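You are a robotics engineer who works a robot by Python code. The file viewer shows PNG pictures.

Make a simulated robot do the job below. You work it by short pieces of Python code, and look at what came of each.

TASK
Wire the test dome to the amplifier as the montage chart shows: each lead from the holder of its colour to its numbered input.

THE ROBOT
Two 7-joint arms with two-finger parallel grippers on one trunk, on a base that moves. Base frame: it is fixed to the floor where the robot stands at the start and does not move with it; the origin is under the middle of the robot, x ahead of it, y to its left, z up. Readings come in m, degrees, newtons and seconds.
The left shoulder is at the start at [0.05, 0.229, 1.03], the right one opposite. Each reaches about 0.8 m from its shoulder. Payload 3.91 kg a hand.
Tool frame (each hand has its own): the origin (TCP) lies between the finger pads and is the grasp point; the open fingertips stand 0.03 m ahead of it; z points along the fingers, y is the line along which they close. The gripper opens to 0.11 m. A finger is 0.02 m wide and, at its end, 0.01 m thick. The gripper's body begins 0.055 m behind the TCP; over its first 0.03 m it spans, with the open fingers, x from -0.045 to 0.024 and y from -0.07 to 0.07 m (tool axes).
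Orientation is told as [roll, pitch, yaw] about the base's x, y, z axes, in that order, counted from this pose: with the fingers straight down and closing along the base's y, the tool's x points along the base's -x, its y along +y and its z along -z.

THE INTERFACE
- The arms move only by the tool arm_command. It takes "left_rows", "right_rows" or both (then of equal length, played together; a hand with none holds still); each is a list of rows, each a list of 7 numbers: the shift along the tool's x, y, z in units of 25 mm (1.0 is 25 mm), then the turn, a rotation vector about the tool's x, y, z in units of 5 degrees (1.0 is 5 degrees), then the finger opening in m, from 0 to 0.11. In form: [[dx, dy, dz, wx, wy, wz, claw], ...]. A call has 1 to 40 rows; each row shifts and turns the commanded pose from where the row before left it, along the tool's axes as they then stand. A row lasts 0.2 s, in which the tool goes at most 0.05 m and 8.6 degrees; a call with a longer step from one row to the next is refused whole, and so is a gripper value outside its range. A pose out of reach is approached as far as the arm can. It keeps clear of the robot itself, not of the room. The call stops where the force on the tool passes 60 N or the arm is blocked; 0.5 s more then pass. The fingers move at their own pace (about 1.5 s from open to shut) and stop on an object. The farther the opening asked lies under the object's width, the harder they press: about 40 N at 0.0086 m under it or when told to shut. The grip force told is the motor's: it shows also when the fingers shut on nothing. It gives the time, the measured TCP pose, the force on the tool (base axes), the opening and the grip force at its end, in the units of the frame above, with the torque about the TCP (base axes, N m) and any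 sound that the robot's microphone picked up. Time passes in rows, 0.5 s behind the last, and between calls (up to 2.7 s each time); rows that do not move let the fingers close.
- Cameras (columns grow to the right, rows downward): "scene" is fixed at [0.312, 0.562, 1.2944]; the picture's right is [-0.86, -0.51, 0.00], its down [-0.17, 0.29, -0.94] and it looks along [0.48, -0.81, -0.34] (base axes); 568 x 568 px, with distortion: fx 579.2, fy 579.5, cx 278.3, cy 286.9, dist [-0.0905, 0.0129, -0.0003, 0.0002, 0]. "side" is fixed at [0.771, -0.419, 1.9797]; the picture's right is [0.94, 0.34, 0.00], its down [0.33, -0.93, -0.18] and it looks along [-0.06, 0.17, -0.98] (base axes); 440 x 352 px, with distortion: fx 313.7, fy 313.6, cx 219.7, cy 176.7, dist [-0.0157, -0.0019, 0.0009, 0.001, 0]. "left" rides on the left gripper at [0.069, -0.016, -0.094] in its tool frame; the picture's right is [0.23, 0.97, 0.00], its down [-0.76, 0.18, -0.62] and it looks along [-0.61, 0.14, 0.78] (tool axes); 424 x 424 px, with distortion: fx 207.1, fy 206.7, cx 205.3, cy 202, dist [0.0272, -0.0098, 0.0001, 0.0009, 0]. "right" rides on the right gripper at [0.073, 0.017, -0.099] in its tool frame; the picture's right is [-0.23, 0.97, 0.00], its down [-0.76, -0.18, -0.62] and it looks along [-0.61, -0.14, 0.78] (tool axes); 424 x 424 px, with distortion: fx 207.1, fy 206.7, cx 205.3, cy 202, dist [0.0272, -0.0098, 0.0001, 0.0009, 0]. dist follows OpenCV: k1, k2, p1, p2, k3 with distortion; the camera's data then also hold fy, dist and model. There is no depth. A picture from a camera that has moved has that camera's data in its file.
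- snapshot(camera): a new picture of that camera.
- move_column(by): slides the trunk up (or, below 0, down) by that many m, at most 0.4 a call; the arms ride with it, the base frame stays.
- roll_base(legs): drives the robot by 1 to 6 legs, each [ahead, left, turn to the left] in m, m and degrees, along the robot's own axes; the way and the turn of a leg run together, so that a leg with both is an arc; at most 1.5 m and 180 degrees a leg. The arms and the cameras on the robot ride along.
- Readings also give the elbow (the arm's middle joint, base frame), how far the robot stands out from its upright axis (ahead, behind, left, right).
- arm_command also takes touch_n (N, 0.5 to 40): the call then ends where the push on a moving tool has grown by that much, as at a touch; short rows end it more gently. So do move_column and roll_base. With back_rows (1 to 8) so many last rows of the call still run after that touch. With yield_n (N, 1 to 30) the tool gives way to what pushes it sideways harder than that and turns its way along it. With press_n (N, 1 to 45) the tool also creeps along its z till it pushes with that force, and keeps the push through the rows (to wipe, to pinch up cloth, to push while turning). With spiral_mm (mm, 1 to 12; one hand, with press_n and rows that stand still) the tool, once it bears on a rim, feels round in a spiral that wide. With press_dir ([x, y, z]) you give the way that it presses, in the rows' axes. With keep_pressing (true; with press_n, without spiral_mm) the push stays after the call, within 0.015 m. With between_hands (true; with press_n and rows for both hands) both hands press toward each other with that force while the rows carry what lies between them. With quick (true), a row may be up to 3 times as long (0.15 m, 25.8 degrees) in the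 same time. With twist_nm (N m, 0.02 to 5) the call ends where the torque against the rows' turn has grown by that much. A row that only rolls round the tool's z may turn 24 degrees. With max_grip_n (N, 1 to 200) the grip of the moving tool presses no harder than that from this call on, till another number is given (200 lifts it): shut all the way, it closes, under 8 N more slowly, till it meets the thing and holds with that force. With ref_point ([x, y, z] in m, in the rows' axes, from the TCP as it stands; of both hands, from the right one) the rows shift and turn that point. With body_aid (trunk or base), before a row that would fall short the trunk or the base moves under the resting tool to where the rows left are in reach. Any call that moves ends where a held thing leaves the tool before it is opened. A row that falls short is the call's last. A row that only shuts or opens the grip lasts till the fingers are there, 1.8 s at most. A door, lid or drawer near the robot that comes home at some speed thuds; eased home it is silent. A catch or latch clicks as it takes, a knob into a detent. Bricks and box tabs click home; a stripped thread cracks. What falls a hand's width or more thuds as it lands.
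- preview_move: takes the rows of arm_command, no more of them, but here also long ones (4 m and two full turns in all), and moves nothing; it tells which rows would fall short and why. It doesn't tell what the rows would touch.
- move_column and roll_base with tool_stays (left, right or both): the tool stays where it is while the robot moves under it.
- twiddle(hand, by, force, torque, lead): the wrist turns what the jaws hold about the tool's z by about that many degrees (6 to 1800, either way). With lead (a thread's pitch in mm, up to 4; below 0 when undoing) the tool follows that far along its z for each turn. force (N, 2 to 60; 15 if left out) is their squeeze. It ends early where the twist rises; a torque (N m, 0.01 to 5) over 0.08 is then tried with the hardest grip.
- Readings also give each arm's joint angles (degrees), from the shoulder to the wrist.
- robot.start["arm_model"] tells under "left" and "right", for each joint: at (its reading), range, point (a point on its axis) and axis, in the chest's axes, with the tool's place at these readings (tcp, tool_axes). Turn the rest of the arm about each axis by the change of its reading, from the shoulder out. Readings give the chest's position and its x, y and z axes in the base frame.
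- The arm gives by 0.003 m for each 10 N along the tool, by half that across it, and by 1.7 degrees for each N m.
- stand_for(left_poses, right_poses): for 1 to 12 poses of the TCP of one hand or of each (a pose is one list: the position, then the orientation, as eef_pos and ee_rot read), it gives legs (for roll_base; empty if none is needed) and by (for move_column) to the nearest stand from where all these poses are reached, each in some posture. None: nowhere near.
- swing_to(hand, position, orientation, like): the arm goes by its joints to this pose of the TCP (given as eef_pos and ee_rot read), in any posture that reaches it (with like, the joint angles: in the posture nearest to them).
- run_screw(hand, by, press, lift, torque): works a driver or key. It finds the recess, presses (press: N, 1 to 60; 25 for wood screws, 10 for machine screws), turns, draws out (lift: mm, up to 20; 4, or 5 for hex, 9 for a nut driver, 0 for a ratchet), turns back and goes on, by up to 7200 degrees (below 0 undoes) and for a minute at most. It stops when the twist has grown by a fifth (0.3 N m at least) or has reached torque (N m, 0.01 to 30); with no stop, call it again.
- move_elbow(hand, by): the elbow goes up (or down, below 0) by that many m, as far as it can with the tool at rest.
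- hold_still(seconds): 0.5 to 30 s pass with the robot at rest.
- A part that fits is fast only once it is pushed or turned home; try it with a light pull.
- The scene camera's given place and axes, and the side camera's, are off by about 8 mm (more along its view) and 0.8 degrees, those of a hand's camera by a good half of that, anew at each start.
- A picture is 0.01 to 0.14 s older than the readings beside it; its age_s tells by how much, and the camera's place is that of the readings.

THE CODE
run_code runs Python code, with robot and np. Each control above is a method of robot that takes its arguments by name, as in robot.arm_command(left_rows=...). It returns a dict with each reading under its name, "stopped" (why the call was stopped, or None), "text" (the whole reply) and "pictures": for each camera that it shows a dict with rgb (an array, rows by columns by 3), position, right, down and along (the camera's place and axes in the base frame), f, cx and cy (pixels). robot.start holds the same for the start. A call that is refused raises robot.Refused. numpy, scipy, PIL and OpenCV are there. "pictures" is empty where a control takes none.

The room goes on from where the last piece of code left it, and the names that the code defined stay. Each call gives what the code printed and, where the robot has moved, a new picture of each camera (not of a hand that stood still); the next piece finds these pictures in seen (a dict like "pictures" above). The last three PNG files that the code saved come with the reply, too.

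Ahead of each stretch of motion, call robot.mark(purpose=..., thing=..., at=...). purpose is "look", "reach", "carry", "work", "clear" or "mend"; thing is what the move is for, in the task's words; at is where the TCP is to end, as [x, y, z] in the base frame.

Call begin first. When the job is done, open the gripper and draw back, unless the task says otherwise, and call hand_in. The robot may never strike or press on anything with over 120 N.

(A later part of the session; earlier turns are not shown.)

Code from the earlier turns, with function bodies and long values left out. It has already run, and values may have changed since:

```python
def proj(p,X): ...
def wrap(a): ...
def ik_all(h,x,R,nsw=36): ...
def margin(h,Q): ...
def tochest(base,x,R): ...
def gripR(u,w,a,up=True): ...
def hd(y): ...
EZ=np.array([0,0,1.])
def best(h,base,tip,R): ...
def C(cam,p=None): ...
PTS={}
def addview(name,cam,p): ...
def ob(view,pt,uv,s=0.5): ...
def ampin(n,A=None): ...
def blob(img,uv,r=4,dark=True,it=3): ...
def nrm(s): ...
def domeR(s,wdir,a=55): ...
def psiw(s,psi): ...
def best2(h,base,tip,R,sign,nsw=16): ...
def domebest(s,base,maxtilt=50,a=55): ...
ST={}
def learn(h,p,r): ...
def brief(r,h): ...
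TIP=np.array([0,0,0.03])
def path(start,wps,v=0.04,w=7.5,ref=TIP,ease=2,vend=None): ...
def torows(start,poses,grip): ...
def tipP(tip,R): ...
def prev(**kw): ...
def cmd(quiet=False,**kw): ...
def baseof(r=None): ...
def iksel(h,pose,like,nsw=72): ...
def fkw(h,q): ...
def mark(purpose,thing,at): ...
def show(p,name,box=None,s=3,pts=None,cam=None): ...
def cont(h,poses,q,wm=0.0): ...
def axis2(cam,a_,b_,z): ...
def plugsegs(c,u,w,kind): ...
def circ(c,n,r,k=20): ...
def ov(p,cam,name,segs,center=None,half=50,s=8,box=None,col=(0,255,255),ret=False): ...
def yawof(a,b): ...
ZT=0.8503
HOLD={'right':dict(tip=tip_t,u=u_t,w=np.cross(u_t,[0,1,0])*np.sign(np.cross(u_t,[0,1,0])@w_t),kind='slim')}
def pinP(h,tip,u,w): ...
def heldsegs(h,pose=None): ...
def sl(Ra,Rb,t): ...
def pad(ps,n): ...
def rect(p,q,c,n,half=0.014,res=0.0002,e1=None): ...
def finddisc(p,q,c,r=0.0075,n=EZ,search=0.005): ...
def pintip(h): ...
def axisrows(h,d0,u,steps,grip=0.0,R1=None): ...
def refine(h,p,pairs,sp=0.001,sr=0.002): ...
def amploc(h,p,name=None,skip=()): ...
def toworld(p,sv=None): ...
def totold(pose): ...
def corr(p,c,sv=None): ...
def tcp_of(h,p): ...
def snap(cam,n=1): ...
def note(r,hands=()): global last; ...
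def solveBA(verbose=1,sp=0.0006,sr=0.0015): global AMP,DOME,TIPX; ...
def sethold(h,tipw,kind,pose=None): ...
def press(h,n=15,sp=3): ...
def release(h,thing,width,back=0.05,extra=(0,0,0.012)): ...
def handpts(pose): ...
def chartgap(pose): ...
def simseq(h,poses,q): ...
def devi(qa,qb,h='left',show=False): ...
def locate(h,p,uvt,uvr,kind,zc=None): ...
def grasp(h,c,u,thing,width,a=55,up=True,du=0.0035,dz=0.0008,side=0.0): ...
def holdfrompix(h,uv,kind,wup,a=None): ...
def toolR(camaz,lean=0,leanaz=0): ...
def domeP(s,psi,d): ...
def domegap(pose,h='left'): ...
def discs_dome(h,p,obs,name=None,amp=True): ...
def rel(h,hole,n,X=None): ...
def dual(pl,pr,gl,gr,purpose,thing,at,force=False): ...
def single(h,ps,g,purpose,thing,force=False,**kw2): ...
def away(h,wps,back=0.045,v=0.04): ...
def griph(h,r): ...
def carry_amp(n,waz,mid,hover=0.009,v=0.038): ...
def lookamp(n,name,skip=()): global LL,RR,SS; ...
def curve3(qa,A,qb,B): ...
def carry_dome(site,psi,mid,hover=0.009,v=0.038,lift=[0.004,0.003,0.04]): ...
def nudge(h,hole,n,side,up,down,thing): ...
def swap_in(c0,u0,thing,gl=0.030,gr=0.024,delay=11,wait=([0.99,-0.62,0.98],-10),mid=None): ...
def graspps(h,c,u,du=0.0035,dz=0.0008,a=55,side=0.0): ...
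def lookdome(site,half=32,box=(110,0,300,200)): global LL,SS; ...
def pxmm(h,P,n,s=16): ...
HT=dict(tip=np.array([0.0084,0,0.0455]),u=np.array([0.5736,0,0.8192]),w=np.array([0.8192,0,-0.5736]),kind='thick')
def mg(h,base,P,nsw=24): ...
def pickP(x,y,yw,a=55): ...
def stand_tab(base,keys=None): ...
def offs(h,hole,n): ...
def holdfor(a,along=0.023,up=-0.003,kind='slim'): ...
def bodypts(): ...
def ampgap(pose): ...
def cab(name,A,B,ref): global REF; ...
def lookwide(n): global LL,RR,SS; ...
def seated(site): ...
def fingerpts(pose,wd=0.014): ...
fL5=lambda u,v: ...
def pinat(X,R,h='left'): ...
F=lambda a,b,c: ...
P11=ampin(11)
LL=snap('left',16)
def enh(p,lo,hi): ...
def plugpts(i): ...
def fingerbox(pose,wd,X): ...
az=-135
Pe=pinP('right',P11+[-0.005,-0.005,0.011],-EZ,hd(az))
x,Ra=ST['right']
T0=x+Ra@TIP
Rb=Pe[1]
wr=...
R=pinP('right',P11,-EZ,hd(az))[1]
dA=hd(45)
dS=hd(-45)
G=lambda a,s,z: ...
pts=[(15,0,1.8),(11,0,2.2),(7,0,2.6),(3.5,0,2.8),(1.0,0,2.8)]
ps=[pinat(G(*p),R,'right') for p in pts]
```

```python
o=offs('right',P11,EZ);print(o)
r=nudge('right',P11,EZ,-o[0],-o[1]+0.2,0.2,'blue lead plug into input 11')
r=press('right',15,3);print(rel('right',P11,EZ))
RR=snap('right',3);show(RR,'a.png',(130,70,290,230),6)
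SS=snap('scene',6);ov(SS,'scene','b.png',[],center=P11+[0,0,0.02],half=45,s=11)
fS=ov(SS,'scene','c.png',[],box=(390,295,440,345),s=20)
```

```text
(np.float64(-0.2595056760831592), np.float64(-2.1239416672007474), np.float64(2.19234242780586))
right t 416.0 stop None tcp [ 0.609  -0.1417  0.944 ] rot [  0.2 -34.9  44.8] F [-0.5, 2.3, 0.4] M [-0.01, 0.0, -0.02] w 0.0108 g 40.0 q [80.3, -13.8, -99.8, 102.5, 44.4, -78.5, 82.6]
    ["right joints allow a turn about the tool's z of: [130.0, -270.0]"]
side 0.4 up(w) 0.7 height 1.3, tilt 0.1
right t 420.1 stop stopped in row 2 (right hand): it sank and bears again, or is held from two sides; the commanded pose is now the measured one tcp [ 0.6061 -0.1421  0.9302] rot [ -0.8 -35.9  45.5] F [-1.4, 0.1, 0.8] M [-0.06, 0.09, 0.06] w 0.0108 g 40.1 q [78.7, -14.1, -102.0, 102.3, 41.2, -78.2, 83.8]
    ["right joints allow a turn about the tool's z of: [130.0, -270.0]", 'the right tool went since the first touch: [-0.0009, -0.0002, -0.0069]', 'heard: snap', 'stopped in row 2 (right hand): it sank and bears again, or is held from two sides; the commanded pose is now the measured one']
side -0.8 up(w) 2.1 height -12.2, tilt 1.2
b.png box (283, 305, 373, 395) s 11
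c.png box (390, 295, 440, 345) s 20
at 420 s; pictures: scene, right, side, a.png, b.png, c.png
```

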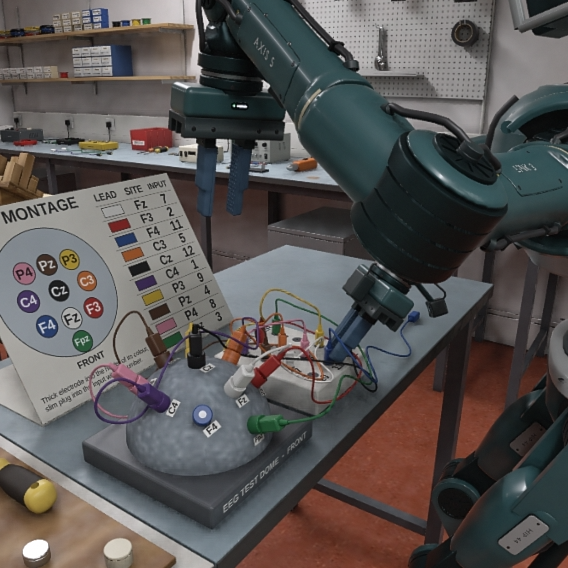

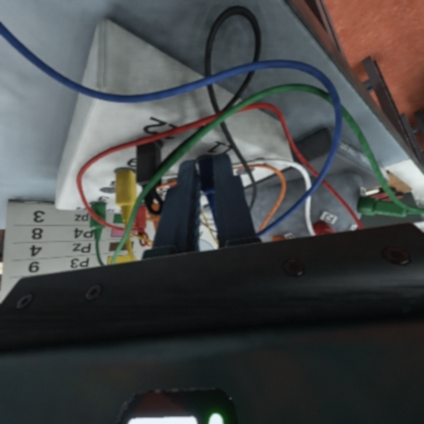

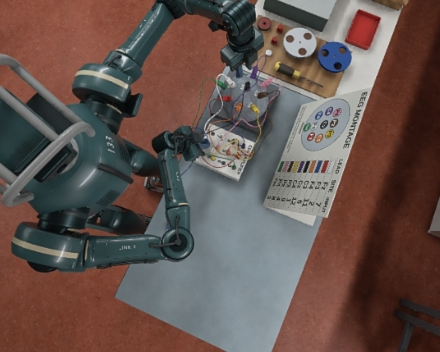

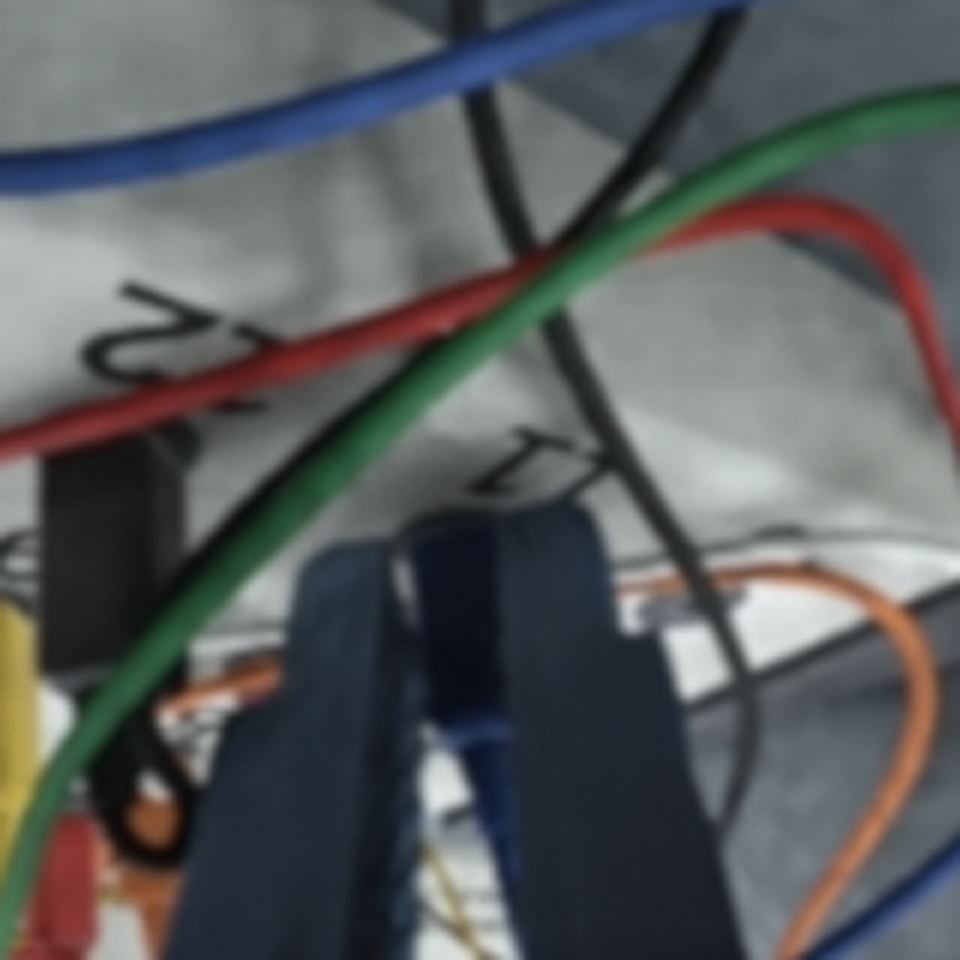

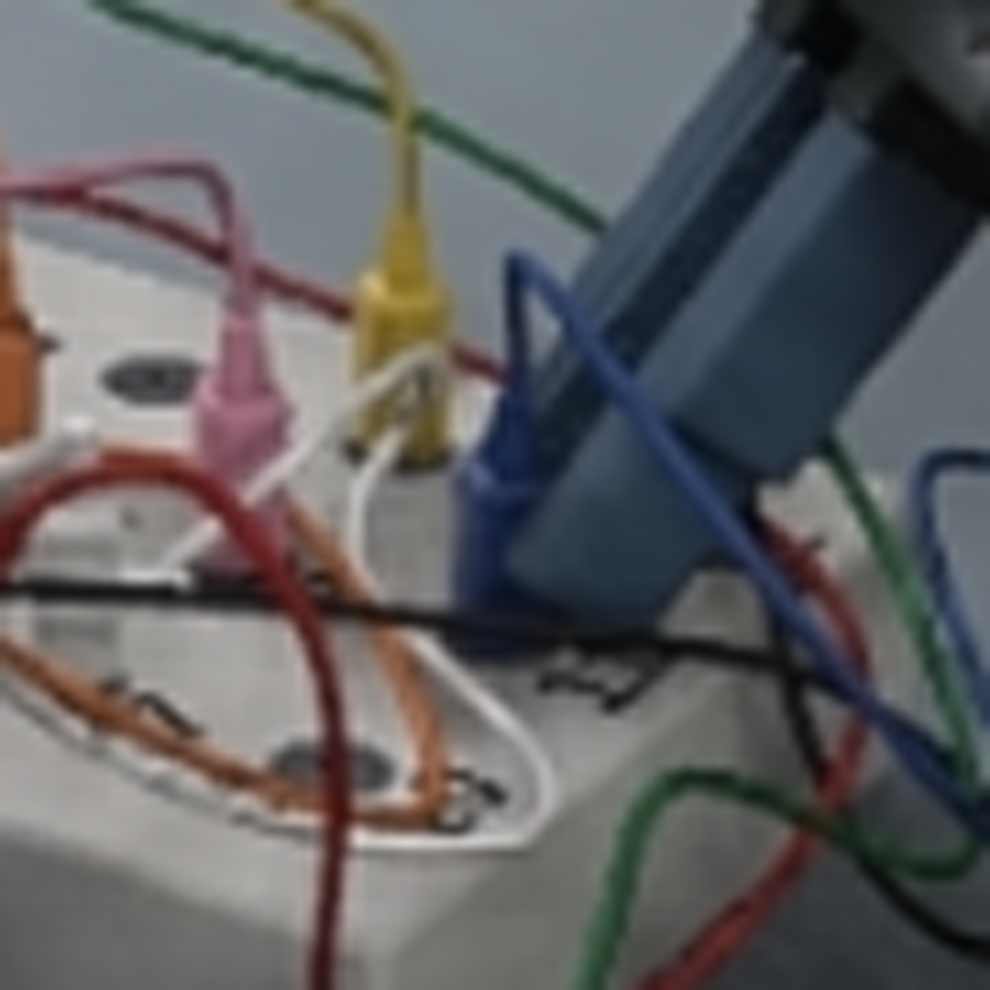

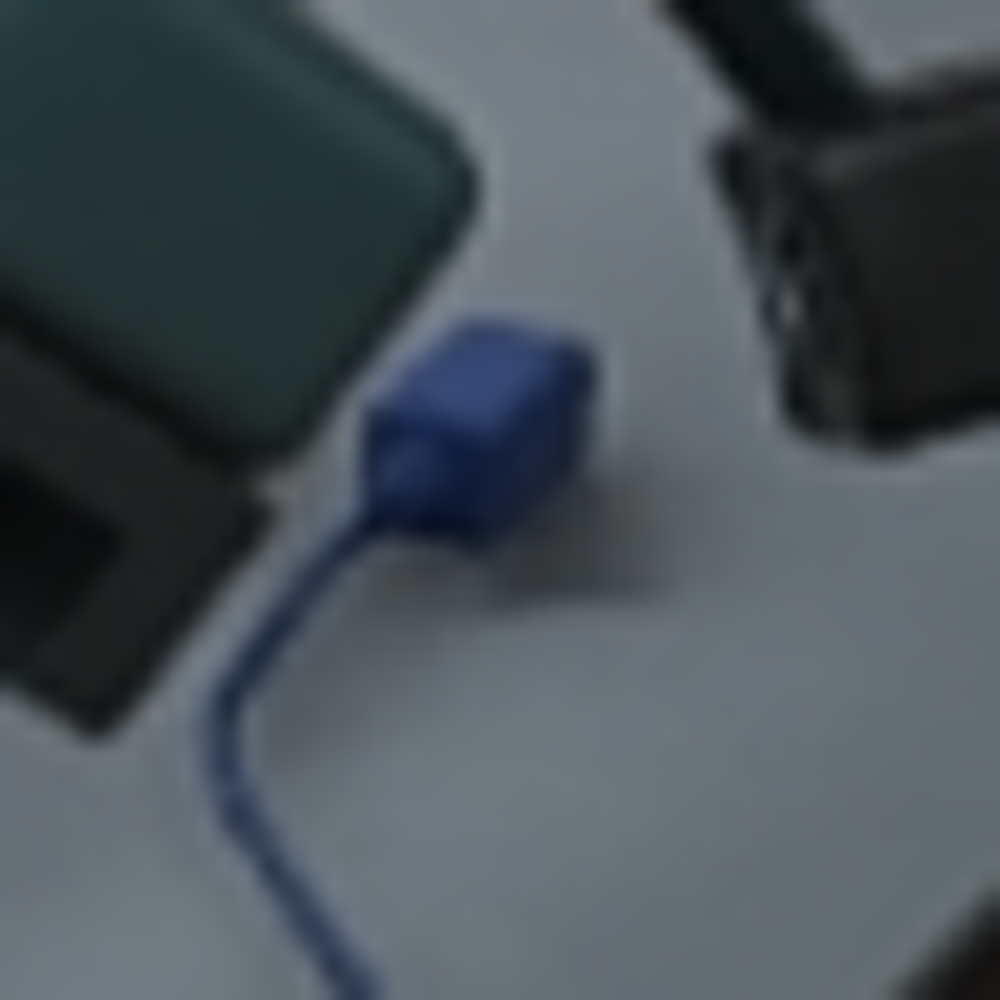

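```python
from scipy.optimize import least_squares
qSc=C('scene',SS)
# top-face corners (visible): rear-left, rear-right, front-right, front-left
obsv=[fS(368,408),fS(478,432),fS(592,345),fS(490,318)]
def model(v):
    c=np.array([v[0],v[1],ZT+0.0135]);u=hd(v[2]);s=np.cross(u,EZ)
    P=[c-0.0125*u-0.0063*s,c-0.0125*u+0.0063*s,c+0.0125*u+0.0063*s,c+0.0125*u-0.0063*s]
    return np.concatenate([proj(qSc,p)[0]-np.array(o) for p,o in zip(P,obsv)]+[proj(qSc,c-0.025*u-[0,0,0.0065])[0]-np.array(fS(372,522))])
s_=least_squares(model,[0.59,-0.45,-100]);print(s_.x,np.abs(s_.fun).max())
cT=np.array([s_.x[0],s_.x[1],ZT+0.007]);uT=hd(s_.x[2])
ov(SS,'scene','c.png',plugsegs(cT,uT,EZ,'thick'),box=(390,295,440,345),s=20)
B0=baseof();RbT=gripR(uT,EZ,55);HT_=cT-0.012*uT+[0,0,0.032]
print(mg('left',B0,tipP(HT_,RbT)),mg('left',B0,tipP(cT,RbT)),ampgap(tipP(cT,RbT)))
qR=np.array(r['right_joint angles']);qL=np.array(r['left_joint angles']);print(qL,robot.start['left_eef_pos'],robot.start['right_eef_pos'],robot.start['right_ee_rot'],robot.start['left_ee_rot'],robot.start['right_joint angles'])
```

```text
[  0.5957  -0.4442 -96.8031] 0.5939012986866032
c.png box (390, 295, 440, 345) s 20
22.26830252024709 26.830242541720168 0.10340966341880295
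[  92.9   76.1  -59.1  107.9   97.6 -114.5   -1.7] [0.3526, -0.0009, 1.1804] [0.3493, -0.3993, 1.1775] [0.0, 0.0, -0.1] [0.0, 0.0, 0.0] [-6.1, 129.3, 34.2, 83.3, -50.0, 114.6, -163.2]
at 420 s; pictures: c.png
```

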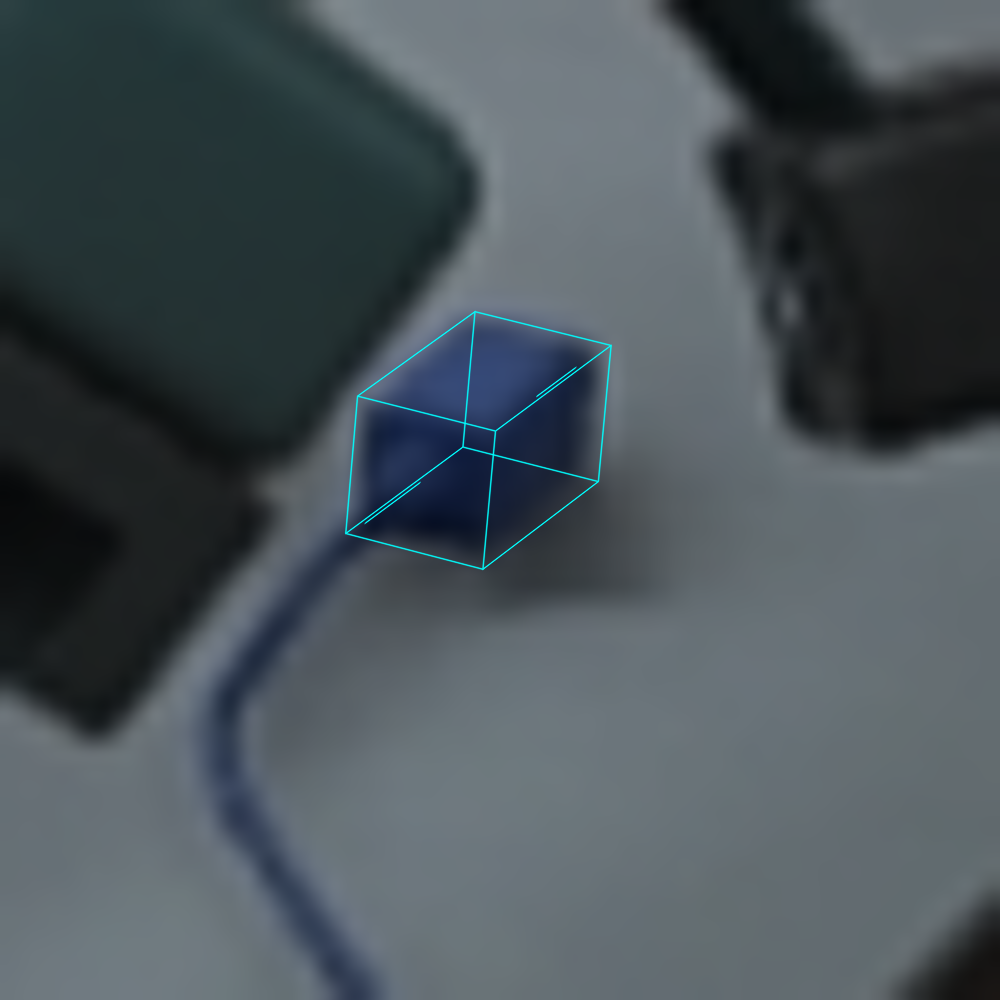

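```python
x,Ra=ST['right'];T0=x+Ra@TIP
RaL=ST['left'][1]
pl=[ST['left']]*8+path(ST['left'],[tipP([0.655,-0.20,1.11],sl(RaL,RbT,0.5)),tipP([0.605,-0.40,1.0],sl(RaL,RbT,0.95)),tipP(HT_,RbT)])
print(len(pl),simseq('left',pl[8::2]+[pl[-1]],qL))
opts={}
for name,Rb,pk in [('same',Ra,[0.74,-0.66,1.08]),('az-150',pinP('right',[0,0,0],-EZ,hd(-150))[1],[0.76,-0.66,1.08]),('az-170',pinP('right',[0,0,0],-EZ,hd(-170))[1],[0.78,-0.68,1.08]),('az-110',pinP('right',[0,0,0],-EZ,hd(-110))[1],[0.74,-0.66,1.08])]:
    pr=away('right',[tipP(T0-0.06*Ra[:,2]+[0.005,-0.045,0.06],sl(Ra,Rb,0.1)),tipP([0.66,-0.42,1.07],sl(Ra,Rb,0.55)),tipP(pk,Rb)],v=0.042,back=0.06)
    opts[name]=pr;N=max(len(pl),len(pr))
    gap=min(np.linalg.norm(handpts(a)[:,None]-handpts(b)[None],axis=2).min() for a,b in zip(pad(pl,N),pad(pr,N)))
    print(name,len(pr),simseq('right',pr[::2]+[pr[-1]],qR),round(gap,3))
```

```text
29 (7, array([  98.,   20., -134.,  122.,  111.,    5.,  143.]), 26)
same 18 (-4, array([ 53., 101., -40., 127., 109., -61., -11.]), 27) 0.217
az-150 19 (-5, array([ 13.,  74.,  13., 129.,  86., -86.,  13.]), 60) 0.217
az-170 19 (-6, array([ 123.,   89., -106.,  130.,   81.,  -74.,   38.]), 45) 0.217
az-110 19 (-1, array([ 21.,  95., -10., 115., 123., -72., -43.]), 38) 0.217
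at 420 s; pictures: none, as the robot has not moved
```

```python
opts={}
for name,a2,pk in [('a',-135,[0.90,-0.62,1.06]),('b',-150,[0.90,-0.64,1.05]),('c',-165,[0.90,-0.66,1.05]),('d',-115,[0.88,-0.62,1.05])]:
    Rb=pinP('right',[0,0,0],-EZ,hd(a2))[1]
    pr=away('right',[tipP(T0-0.06*Ra[:,2]+[0.02,-0.035,0.06],sl(Ra,Rb,0.05)),tipP([0.76,-0.36,1.065],sl(Ra,Rb,0.45)),tipP(pk,Rb)],v=0.042,back=0.06)
    opts[name]=pr;N=max(len(pl),len(pr))
    gap=min(np.linalg.norm(handpts(a)[:,None]-handpts(b)[None],axis=2).min() for a,b in zip(pad(pl,N),pad(pr,N)))
    print(name,len(pr),simseq('right',pr[::2]+[pr[-1]],qR),round(gap,3),round(min(chartgap(p) for p in pr),3))
Q=cont('left',pl[8::2]+[pl[-1]],qL);print(np.array(Q).round(0));print(margin('left',np.array(Q)).round(0))
print(robot.start['arm_model']['left']['range'])
```

```text
a 19 (10, array([ 66.,  61., -47.,  96.,  87., -78., -11.]), 16) 0.217 0.225
b 20 (10, array([ 74.,  67., -61., 102.,  82., -70.,   8.]), 14) 0.217 0.228
c 20 (10, array([ 81.,  69., -70., 106.,  75., -70.,  27.]), 14) 0.217 0.23
d 19 (10, array([ 62.,  59., -42.,  91.,  96., -85., -35.]), 20) 0.217 0.222
[[ 121.   76.  -92.  108.  103. -108.    1.]
 [ 142.   68. -119.  108.  116. -101.   16.]
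 [ 143.   60. -123.  109.  127.  -95.   33.]
 [ 138.   54. -122.  109.  135.  -89.   50.]
 [ 136.   50. -122.  111.  142.  -80.   64.]
 [ 128.   48. -117.  115.  145.  -70.   80.]
 [ 120.   45. -113.  120.  143.  -56.   97.]
 [ 115.   40. -116.  125.  141.  -38.  111.]
 [ 114.   32. -125.  129.  145.  -15.  115.]
 [ 102.   25. -130.  125.  123.   -2.  132.]
 [  98.   20. -134.  122.  111.    5.  143.]
 [  98.   20. -134.  122.  111.    5.  143.]]
[ 7. 14. 20. 25. 22. 19. 21. 19. 15. 17. 13. 13.]
[[-66.0, 170.0], [-23.0, 147.0], [-147.0, 147.0], [2.0, 144.0], [-164.0, 164.0], [-115.0, 115.0], [-172.0, 172.0]]
at 420 s; pictures: none, as the robot has not moved
```

```python
pr=opts['b']
gl=[0.024]*8+[0.028]*(len(pl)-8);gr=[0.017]*7+[0.05]*(len(pr)-7)
r=dual(pl,pr,gl,gr,'reach','blue lead electrode',pl[-1][0])
LL=snap('left',5);SS=snap('scene',5)
fX=ov(LL,'left','a.png',plugsegs(cT,uT,EZ,'thick'),box=(160,130,240,220),s=11)
ov(SS,'scene','c.png',[],box=(220,280,440,440),s=5)
```

```text
rows 29 20 hand gap 0.217 chart 0.228
preview: every row is in reach
left t 426.5 stop None tcp [ 0.5996 -0.4093  0.9058] rot [ 0.2 55.1 83.3] F [0.2, 1.2, 0.5] M [0.03, -0.03, 0.0] w 0.0278 g 0.1 q [68.7, 33.8, -104.1, 121.1, 79.3, -24.3, 157.9]
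    ["left joints allow a turn about the tool's z of: [360.0, -20.0]", "right joints allow a turn about the tool's z of: [160.0, -180.0]"]
right t 426.5 stop None tcp [ 0.886  -0.65    1.0709] rot [  0.6 -35.1  29.7] F [0.5, 0.4, -0.5] M [0.0, -0.04, 0.01] w 0.0497 g 0.0 q [79.9, 68.6, -70.4, 102.1, 84.2, -65.7, 8.1]
    ["left joints allow a turn about the tool's z of: [360.0, -20.0]", "right joints allow a turn about the tool's z of: [160.0, -180.0]"]
a.png box (160, 130, 240, 220) s 11
c.png box (220, 280, 440, 440) s 5
at 427 s; pictures: scene, right, left, side, a.png, c.png
```

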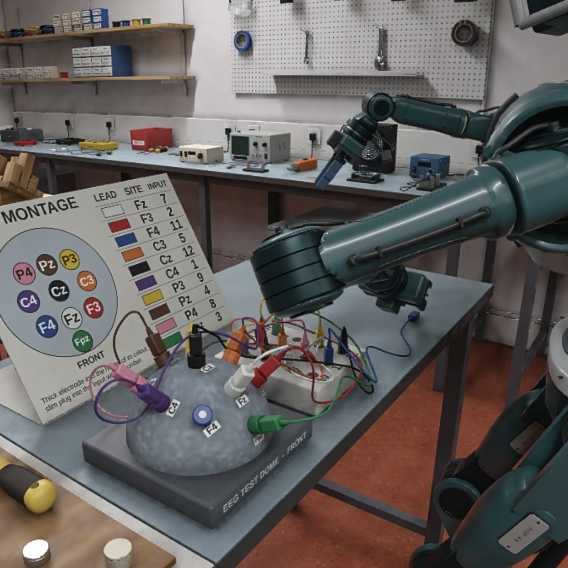

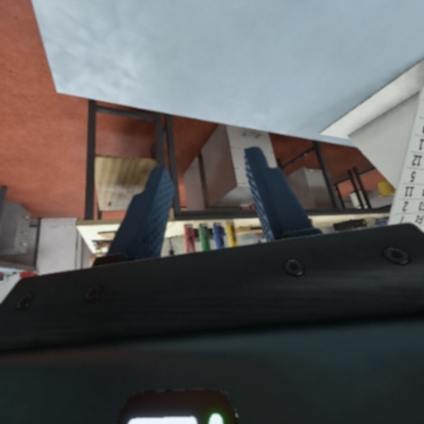

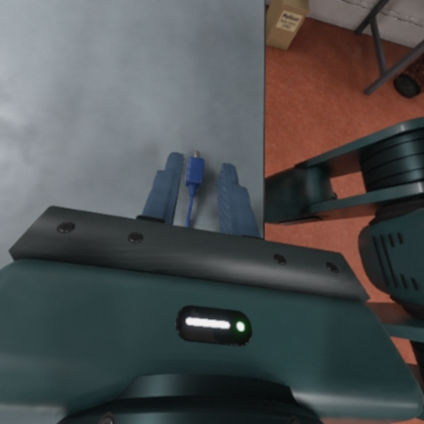

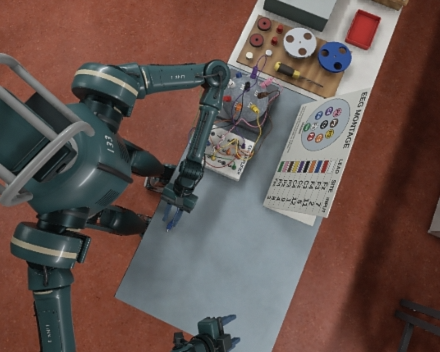

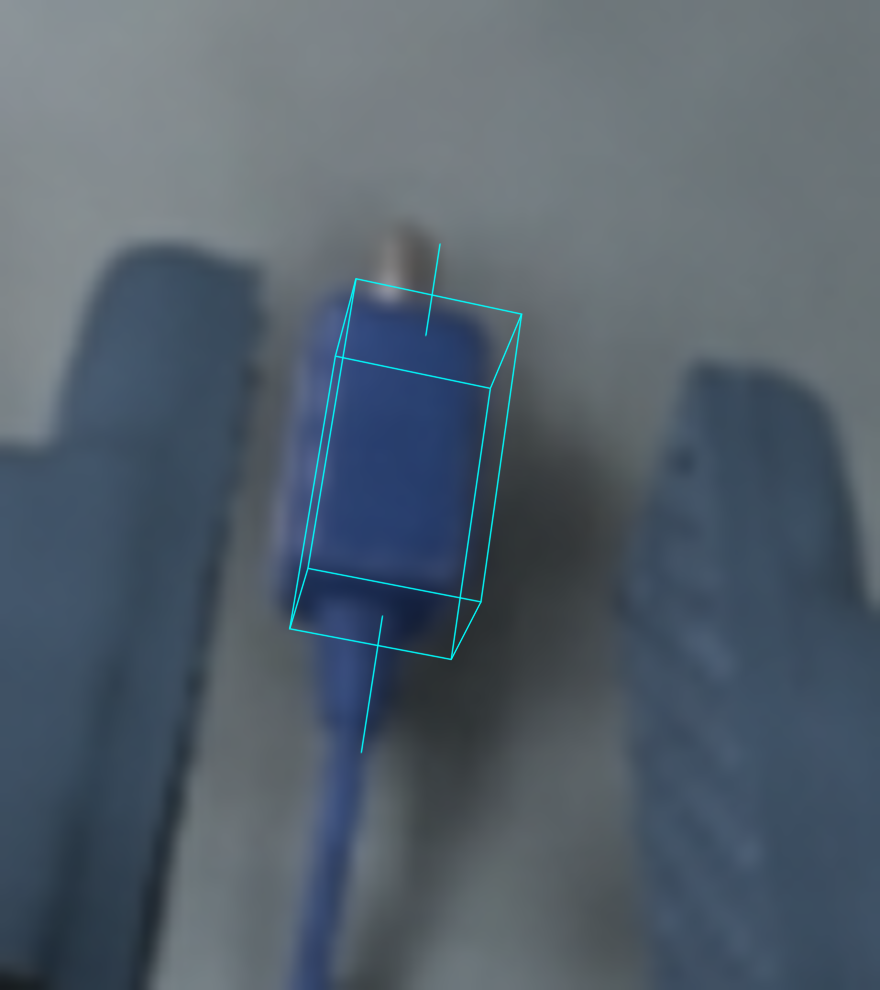

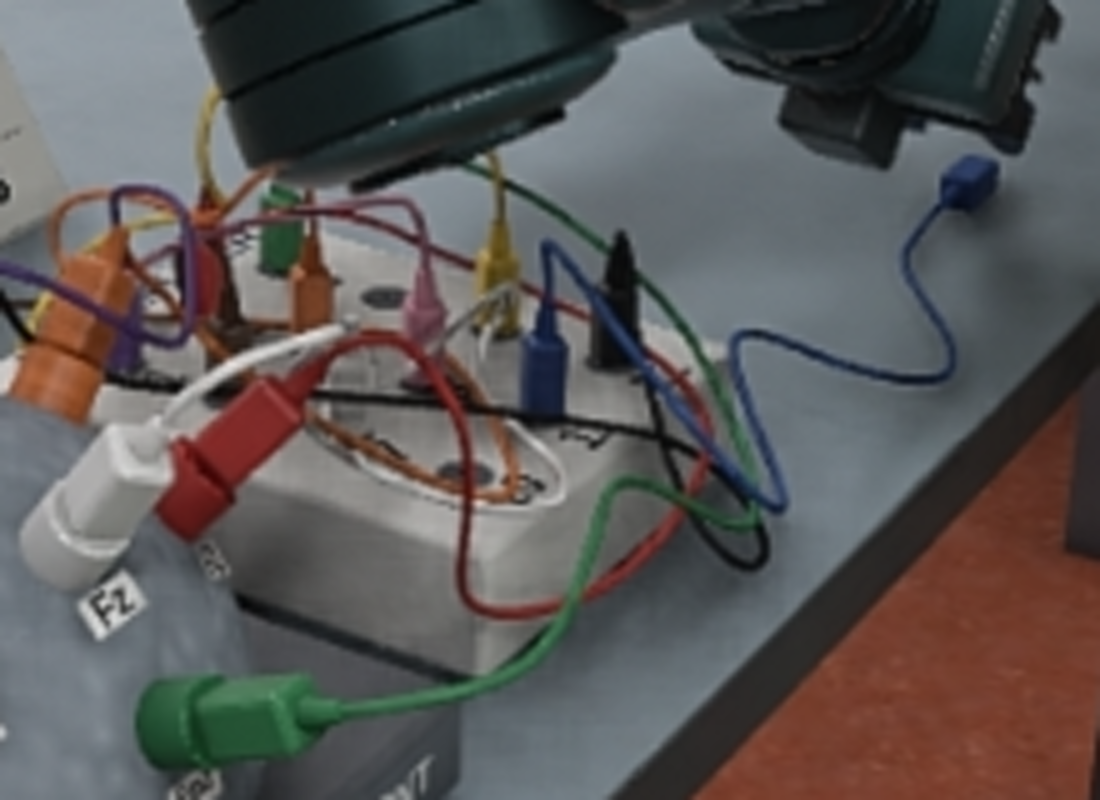

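```python
cT,uT=locate('left',LL,fX(408,226),fX(345,735),'thick')
ps,T=graspps('left',cT,uT,du=0.003)
pv=prev(left_rows=torows(ST['left'],ps,0.027))
if 'every row' in pv['text']:
    r=grasp('left',cT,uT,'blue lead electrode',0.027,du=0.003)
    print(griph('left',r))
    LL=snap('left',5)
    HOLD['left']=dict(HT)
    fX=ov(LL,'left','a.png',heldsegs('left'),box=(160,110,250,210),s=10)
```

```text
centre [ 0.5978 -0.4455  0.8573] yaw -95.0 length 46.8 of 47.0
preview: every row is in reach
left t 428.8 stop None tcp [ 0.6009 -0.4231  0.8768] rot [-0.4 54.8 84.8] F [0.5, 0.3, 0.6] M [-0.02, 0.0, 0.01] w 0.0137 g 39.9 q [61.9, 31.8, -100.4, 118.7, 70.3, -26.8, 162.9]
    ["left joints allow a turn about the tool's z of: [360.0, -40.0]"]
tip-T [1.3 1.  0.2]
tip heights 9.2 10.2
0.009541698715068492
a.png box (160, 110, 250, 210) s 10
at 429 s; pictures: scene, left, side, a.png
```

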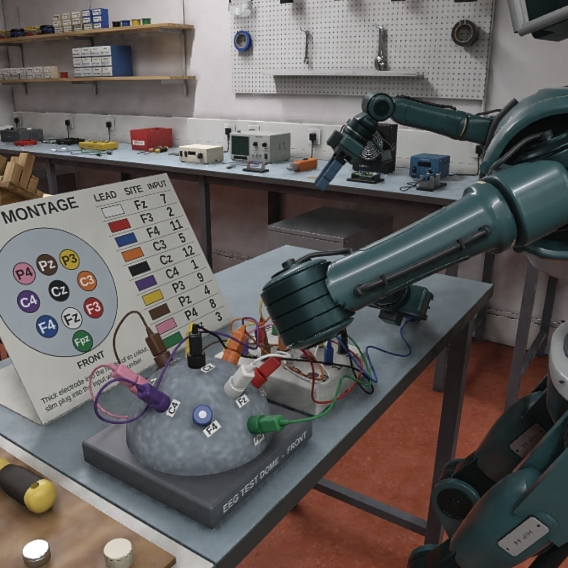

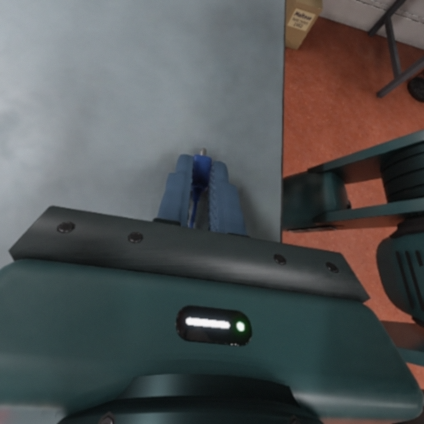

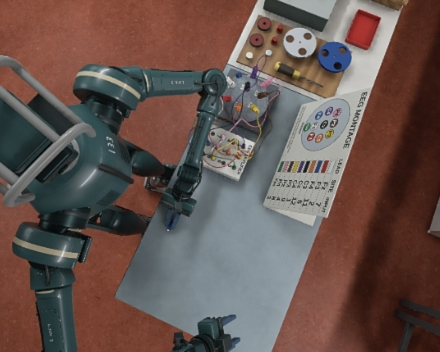

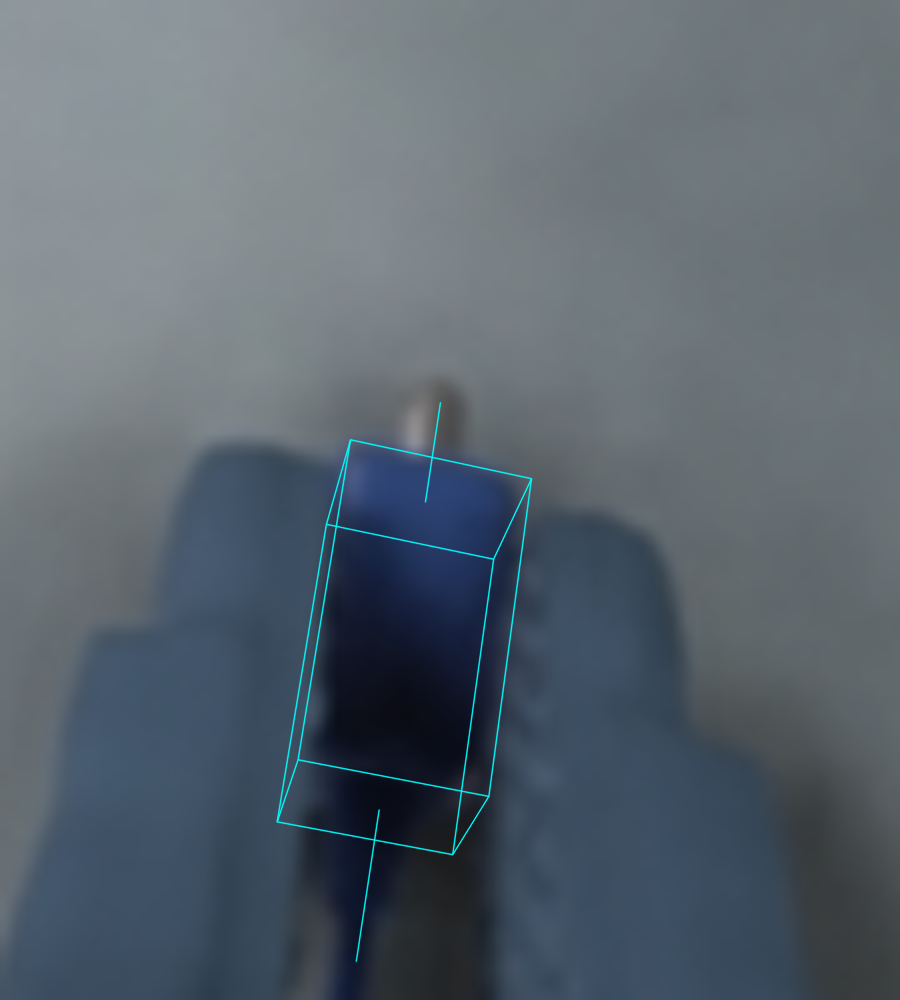

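```python
holdfrompix('left',fX(438,394),'thick',-0.002)
qL=np.array(r['left_joint angles'])
for psi in (-60,-45,-30,-15,0,15,30):
    Pz=domeP('F4',psi,-0.009);Fp=fingerpts(Pz,0.026)
    g={s:int(round(1000*np.linalg.norm(Fp[:,None]-np.array(seated(s))[None],axis=2).min())) for s in ('C4','Cz','Fz','Fpz')}
    ps=carry_dome('F4',psi,[([0.63,-0.40,0.99],0.15),([0.655,-0.22,1.085],0.45),([0.635,0.0,1.10],0.8),([0.61,0.15,1.06],0.97)],hover=0.009,v=0.038,lift=[0.005,0.003,0.04])
    print(psi,len(ps),simseq('left',ps[::2]+[ps[-1],Pz],qL),round(mg('left',B0,Pz)),'z',Pz[1][:,2].round(2),'x',Pz[1][:,0].round(2),g)
```

```text
hold tip [ 8.8 -0.3 46. ] along 18.1 up -2.0 u [ 0.5769 -0.      0.8168]
-60 24 (5, array([-32.,  43.,  54., 125.,  67., -79.,  75.]), 30) 19 z [ 0.65  0.02 -0.76] x [-0.06 -0.99 -0.08] {'C4': 43, 'Cz': 65, 'Fz': 44, 'Fpz': 55}
-45 24 (7, array([-40.,  56.,  55., 122.,  71., -79.,  95.]), 39) 22 z [ 0.53  0.02 -0.85] x [ 0.11 -0.99  0.04] {'C4': 42, 'Cz': 67, 'Fz': 44, 'Fpz': 53}
-30 24 (3, array([ 63., 110., -74., 118.,  92., -55., 113.]), 27) 26 z [ 0.4  -0.01 -0.92] x [ 0.29 -0.95  0.14] {'C4': 39, 'Cz': 70, 'Fz': 41, 'Fpz': 52}
-15 24 (-1, array([ 41., 108., -54., 111., 103., -60., 121.]), 39) 33 z [ 0.27 -0.07 -0.96] x [ 0.48 -0.86  0.2 ] {'C4': 36, 'Cz': 75, 'Fz': 38, 'Fpz': 54}
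0 24 (-5, array([ 53., 100., -59., 103., 104., -75., 130.]), 46) 41 z [ 0.15 -0.16 -0.98] x [ 0.65 -0.73  0.22] {'C4': 35, 'Cz': 78, 'Fz': 36, 'Fpz': 58}
15 25 (-7, array([ 13., 100., -24.,  95., 116., -77., 135.]), 82) 39 z [ 0.04 -0.27 -0.96] x [ 0.79 -0.57  0.2 ] {'C4': 36, 'Cz': 75, 'Fz': 34, 'Fpz': 60}
30 25 (-3, array([ 12.,  87., -12.,  85., 110., -95., 147.]), 110) 33 z [-0.04 -0.39 -0.92] x [ 0.91 -0.4   0.14] {'C4': 38, 'Cz': 70, 'Fz': 36, 'Fpz': 62}
at 429 s; pictures: none, as the robot has not moved
```

```python
res=[]
for psi in (-40,-25,-10):
  for xm in (0.655,0.70):
    for ts in [(0.05,0.2,0.6,0.95),(0.15,0.45,0.8,0.97),(0.25,0.65,0.92,1.0)]:
        ps=carry_dome('F4',psi,[([0.5*(xm+0.62),-0.40,0.99],ts[0]),([xm+0.01,-0.22,1.075],ts[1]),([xm-0.01,0.0,1.09],ts[2]),([0.615,0.155,1.055],ts[3])],hover=0.009,v=0.038,lift=[0.007,0.003,0.04])
        Q=cont('left',ps[::2]+[ps[-1]],qL)
        if any(q is None for q in Q): print(psi,xm,ts,'none');continue
        Q=np.array(Q);m=margin('left',Q);i=m.argmin()
        print(psi,xm,ts,len(ps),round(m.min()),i,Q[i].round(),'step',round(np.abs(np.diff(Q,axis=0)).max()),'end',Q[-1].round())
```

```text
-40 0.655 (0.05, 0.2, 0.6, 0.95) 24 15 3 [ 40.  30. -33. 129.  86. -87. 157.] step 35 end [-40.  58.  58. 120.  75. -83.  98.]
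-40 0.655 (0.15, 0.45, 0.8, 0.97) 24 8 4 [  46.   31.  -24.  134.   85. -105.  164.] step 36 end [-34.  55.  55. 120.  72. -87.  97.]
-40 0.655 (0.25, 0.65, 0.92, 1.0) 24 0 4 [  54.   30.  -31.  137.   78. -111.  172.] step 38 end [-34.  55.  55. 120.  72. -87.  97.]
-40 0.7 (0.05, 0.2, 0.6, 0.95) 25 17 1 [ 40.  29. -63. 124.  72. -59. 155.] step 19 end [ 48. 118. -66. 120.  98. -40. 102.]
-40 0.7 (0.15, 0.45, 0.8, 0.97) 25 13 4 [ 51.  32. -31. 125.  83. -98. 159.] step 24 end [ 57. 116. -72. 120.  95. -44. 102.]
-40 0.7 (0.25, 0.65, 0.92, 1.0) 25 7 4 [  54.   27.  -33.  128.   74. -108.  165.] step 28 end [ 57. 116. -72. 120.  95. -44. 102.]
-25 0.655 (0.05, 0.2, 0.6, 0.95) 24 14 3 [ 40.  30. -33. 129.  87. -87. 158.] step 34 end [-40.  65.  55. 115.  79. -89. 112.]
-25 0.655 (0.15, 0.45, 0.8, 0.97) 24 4 4 [  44.   28.  -20.  132.   85. -109.  168.] step 35 end [ 50. 112. -62. 115. 101. -55. 112.]
-25 0.655 (0.25, 0.65, 0.92, 1.0) 24 -5 4 [  49.   23.  -24.  135.   77. -119.  177.] step 33 end [ 60. 111. -69. 115.  98. -59. 113.]
-25 0.7 (0.05, 0.2, 0.6, 0.95) 25 17 1 [ 40.  29. -63. 123.  72. -59. 155.] step 22 end [ 41. 114. -57. 115. 104. -50. 111.]
-25 0.7 (0.15, 0.45, 0.8, 0.97) 25 10 4 [  48.   28.  -27.  123.   83. -102.  162.] step 24 end [ 60. 111. -69. 115.  98. -59. 113.]
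-25 0.7 (0.25, 0.65, 0.92, 1.0) 25 2 4 [  52.   24.  -29.  126.   75. -111.  170.] step 31 end [ 60. 111. -69. 115.  98. -59. 113.]
-10 0.655 (0.05, 0.2, 0.6, 0.95) 24 13 3 [ 40.  30. -33. 128.  87. -86. 159.] step 29 end [ 30. 111. -45. 108. 111. -60. 119.]
-10 0.655 (0.15, 0.45, 0.8, 0.97) 24 0 4 [  42.   24.  -17.  131.   85. -112.  172.] step 34 end [ 49. 106. -58. 108. 104. -67. 122.]
-10 0.655 (0.25, 0.65, 0.92, 1.0) 24 -15 4 [  44.   11.  -15.  132.   73. -130.  179.] step 49 end [ 63. 104. -67. 108. 101. -71. 123.]
-10 0.7 (0.05, 0.2, 0.6, 0.95) 25 17 3 [ 48.  34. -43. 121.  91. -77. 155.] step 18 end [ 63. 104. -67. 108. 101. -71. 123.]
-10 0.7 (0.15, 0.45, 0.8, 0.97) 25 6 4 [  46.   25.  -23.  122.   82. -106.  166.] step 28 end [ 49. 106. -58. 108. 104. -67. 122.]
-10 0.7 (0.25, 0.65, 0.92, 1.0) 25 -4 5 [  55.   33.  -24.  123.   83. -116.  176.] step 31 end [ 49. 106. -58. 108. 104. -67. 122.]
at 429 s; pictures: none, as the robot has not moved
```

```python
ps=carry_dome('F4',-25,[([0.66,-0.40,0.99],0.04),([0.705,-0.22,1.075],0.18),([0.665,0.01,1.09],0.55),([0.605,0.16,1.055],0.93)],hover=0.009,v=0.037,lift=[0.007,0.003,0.04])
print(len(ps),simseq('left',ps[::2]+[ps[-1]],qL))
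r=single('left',ps,0.0,'carry','blue lead electrode to holder F4')
if r is not None:
    fL,fS=lookdome('F4',box=(100,0,320,220))
```

```text
26 (17, array([ 41., 114., -57., 115., 104., -50., 111.]), 20)
rows 26 chart 0.231
preview: every row is in reach
left t 434.5 stop None tcp [0.6195 0.1591 0.9997] rot [-18.3   9.4 111.1] F [0.2, -0.3, -0.5] M [0.05, -0.02, 0.0] w 0.0137 g 40.6 q [80.6, 108.4, -82.5, 114.0, 93.6, -67.1, 113.4]
    ["left joints allow a turn about the tool's z of: [280.0, -50.0]"]
side 2.4 up(w) -1.2 height 8.7, tilt 0.2
a.png box (100, 0, 320, 220) s 5
b.png box (170, 379, 234, 443) s 14
at 434 s; pictures: scene, left, side, a.png, b.png
```

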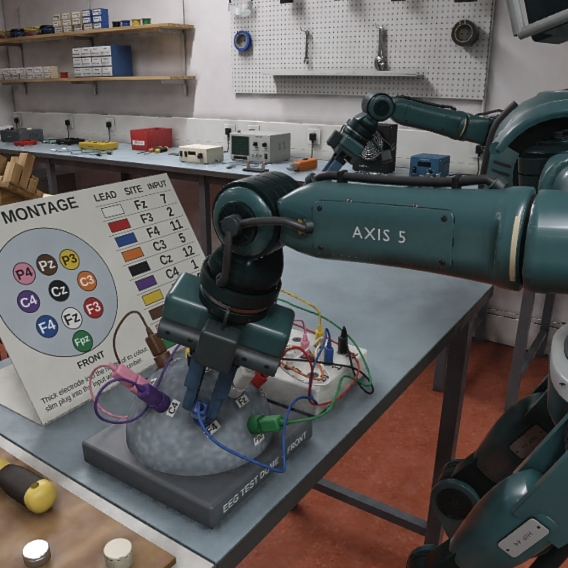

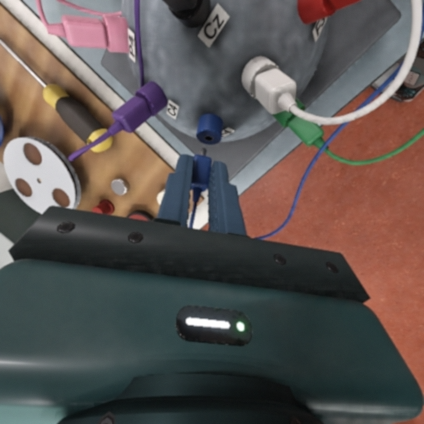

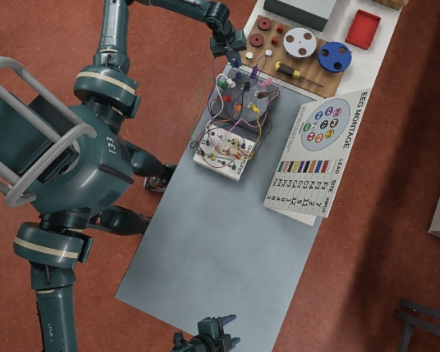

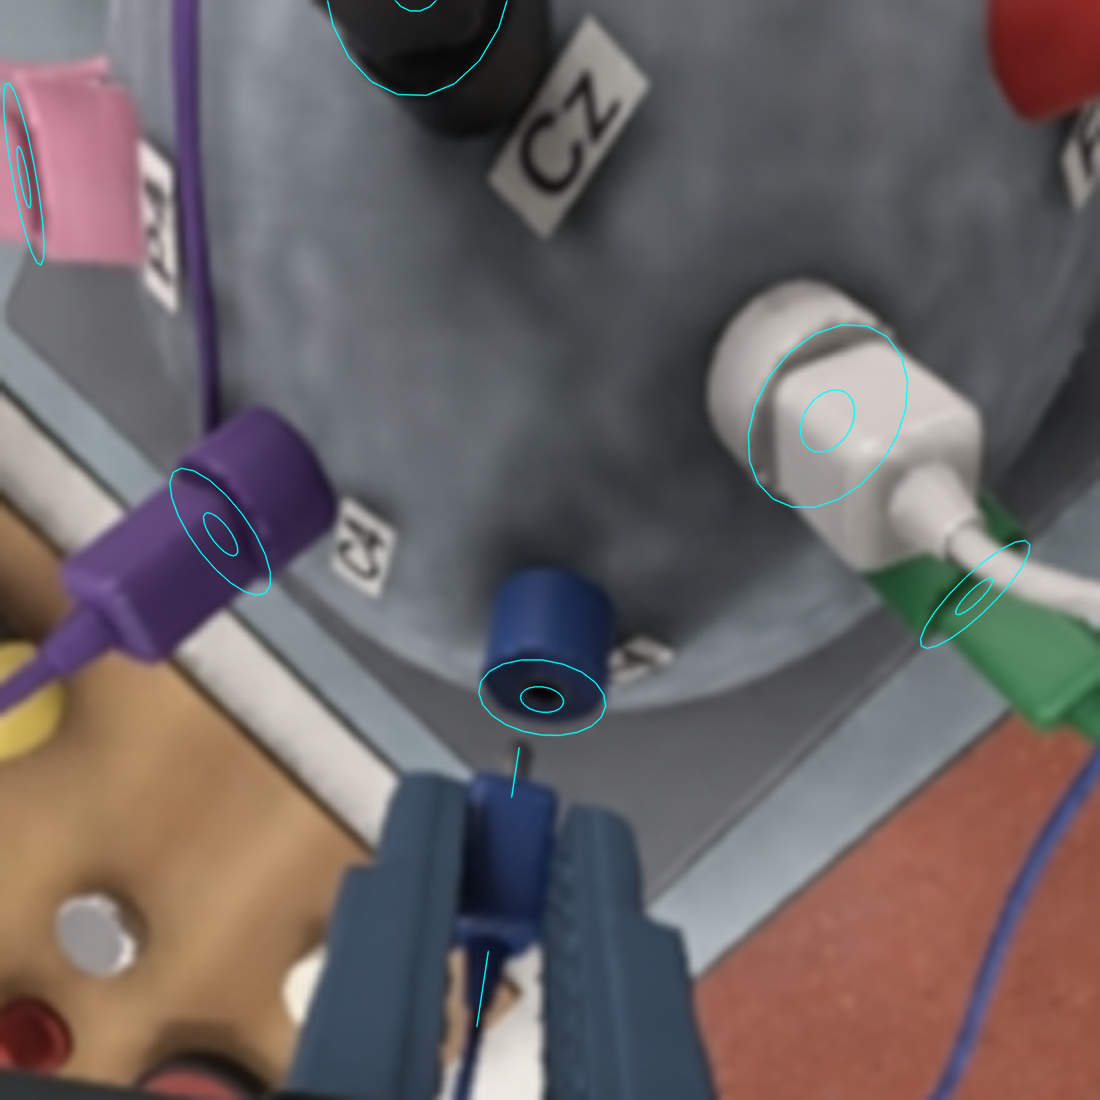

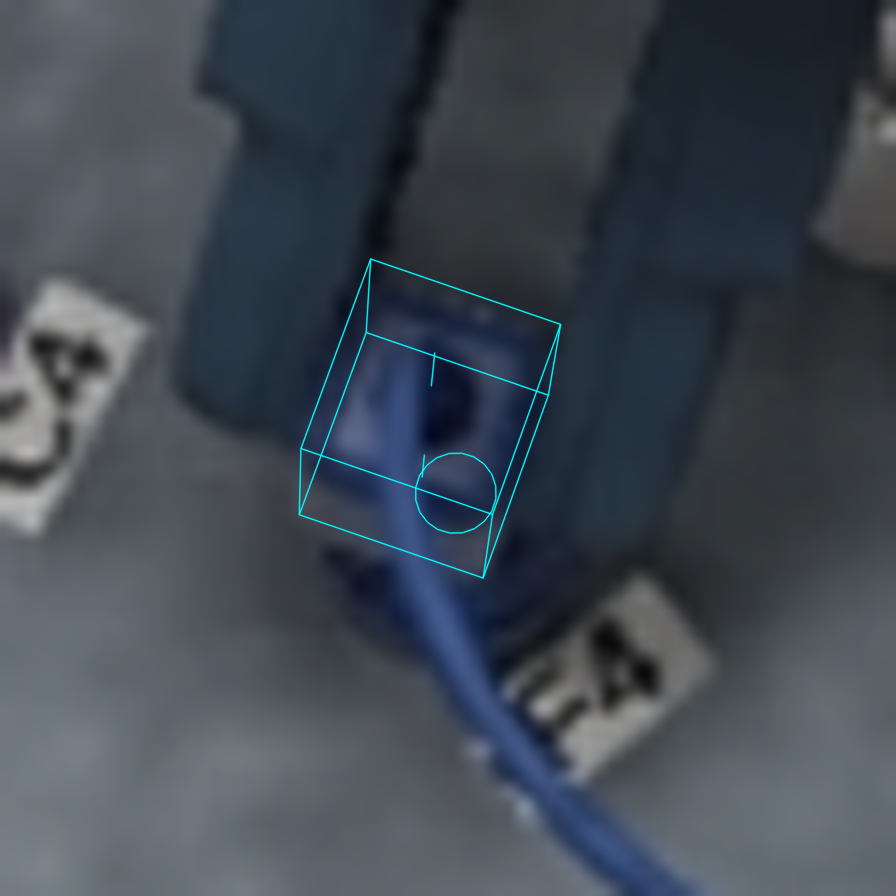

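```python
n=nrm('F4');PF=PTS['F4']
p2=discs_dome('left',LL,{'F4':fL(543,695)},amp=False)
o=offs('left',PF,n);print(o)
r=nudge('left',PF,n,-o[0]*0.85,-o[1]+0.3,o[2]-2.0,'blue lead electrode into holder F4')
r=press('left',15,3);print(rel('left',PF,n))
LL=snap('left',4);SS=snap('scene',4)
fL=ov(LL,'left','a.png',[],box=(165,100,255,190),s=11)
```

```text
discs [] corr [-0.2  0.5  0.2] [-0.02 -0.01 -0.  ] rms 0.03
(np.float64(2.4978798357613976), np.float64(-1.5935161404473634), np.float64(9.188411183665899))
left t 435.2 stop None tcp [0.6209 0.154  0.996 ] rot [-18.3   9.4 111. ] F [0.6, 0.0, -0.2] M [0.02, -0.01, 0.01] w 0.0137 g 40.4 q [80.3, 108.2, -82.9, 115.1, 92.9, -66.3, 114.6]
    ["left joints allow a turn about the tool's z of: [280.0, -50.0]"]
side 0.5 up(w) 0.2 height 2.6, tilt 0.3
left t 438.8 stop stopped in row 2 (left hand): it sank and bears again, or is held from two sides; the commanded pose is now the measured one tcp [0.6276 0.1472 0.9888] rot [-18.1   8.3 112.2] F [-2.3, 0.0, 3.0] M [-0.05, 0.03, 0.03] w 0.0137 g 40.1 q [78.9, 106.5, -82.9, 116.0, 90.1, -65.9, 118.7]
    ["left joints allow a turn about the tool's z of: [290.0, -50.0]", 'the left tool went since the first touch: [0.003, -0.0039, -0.0035]', 'heard: snap', 'stopped in row 2 (left hand): it sank and bears again, or is held from two sides; the commanded pose is now the measured one']
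side 1.4 up(w) -0.1 height -8.8, tilt 1.3
a.png box (165, 100, 255, 190) s 11
at 439 s; pictures: scene, left, side, a.png
```

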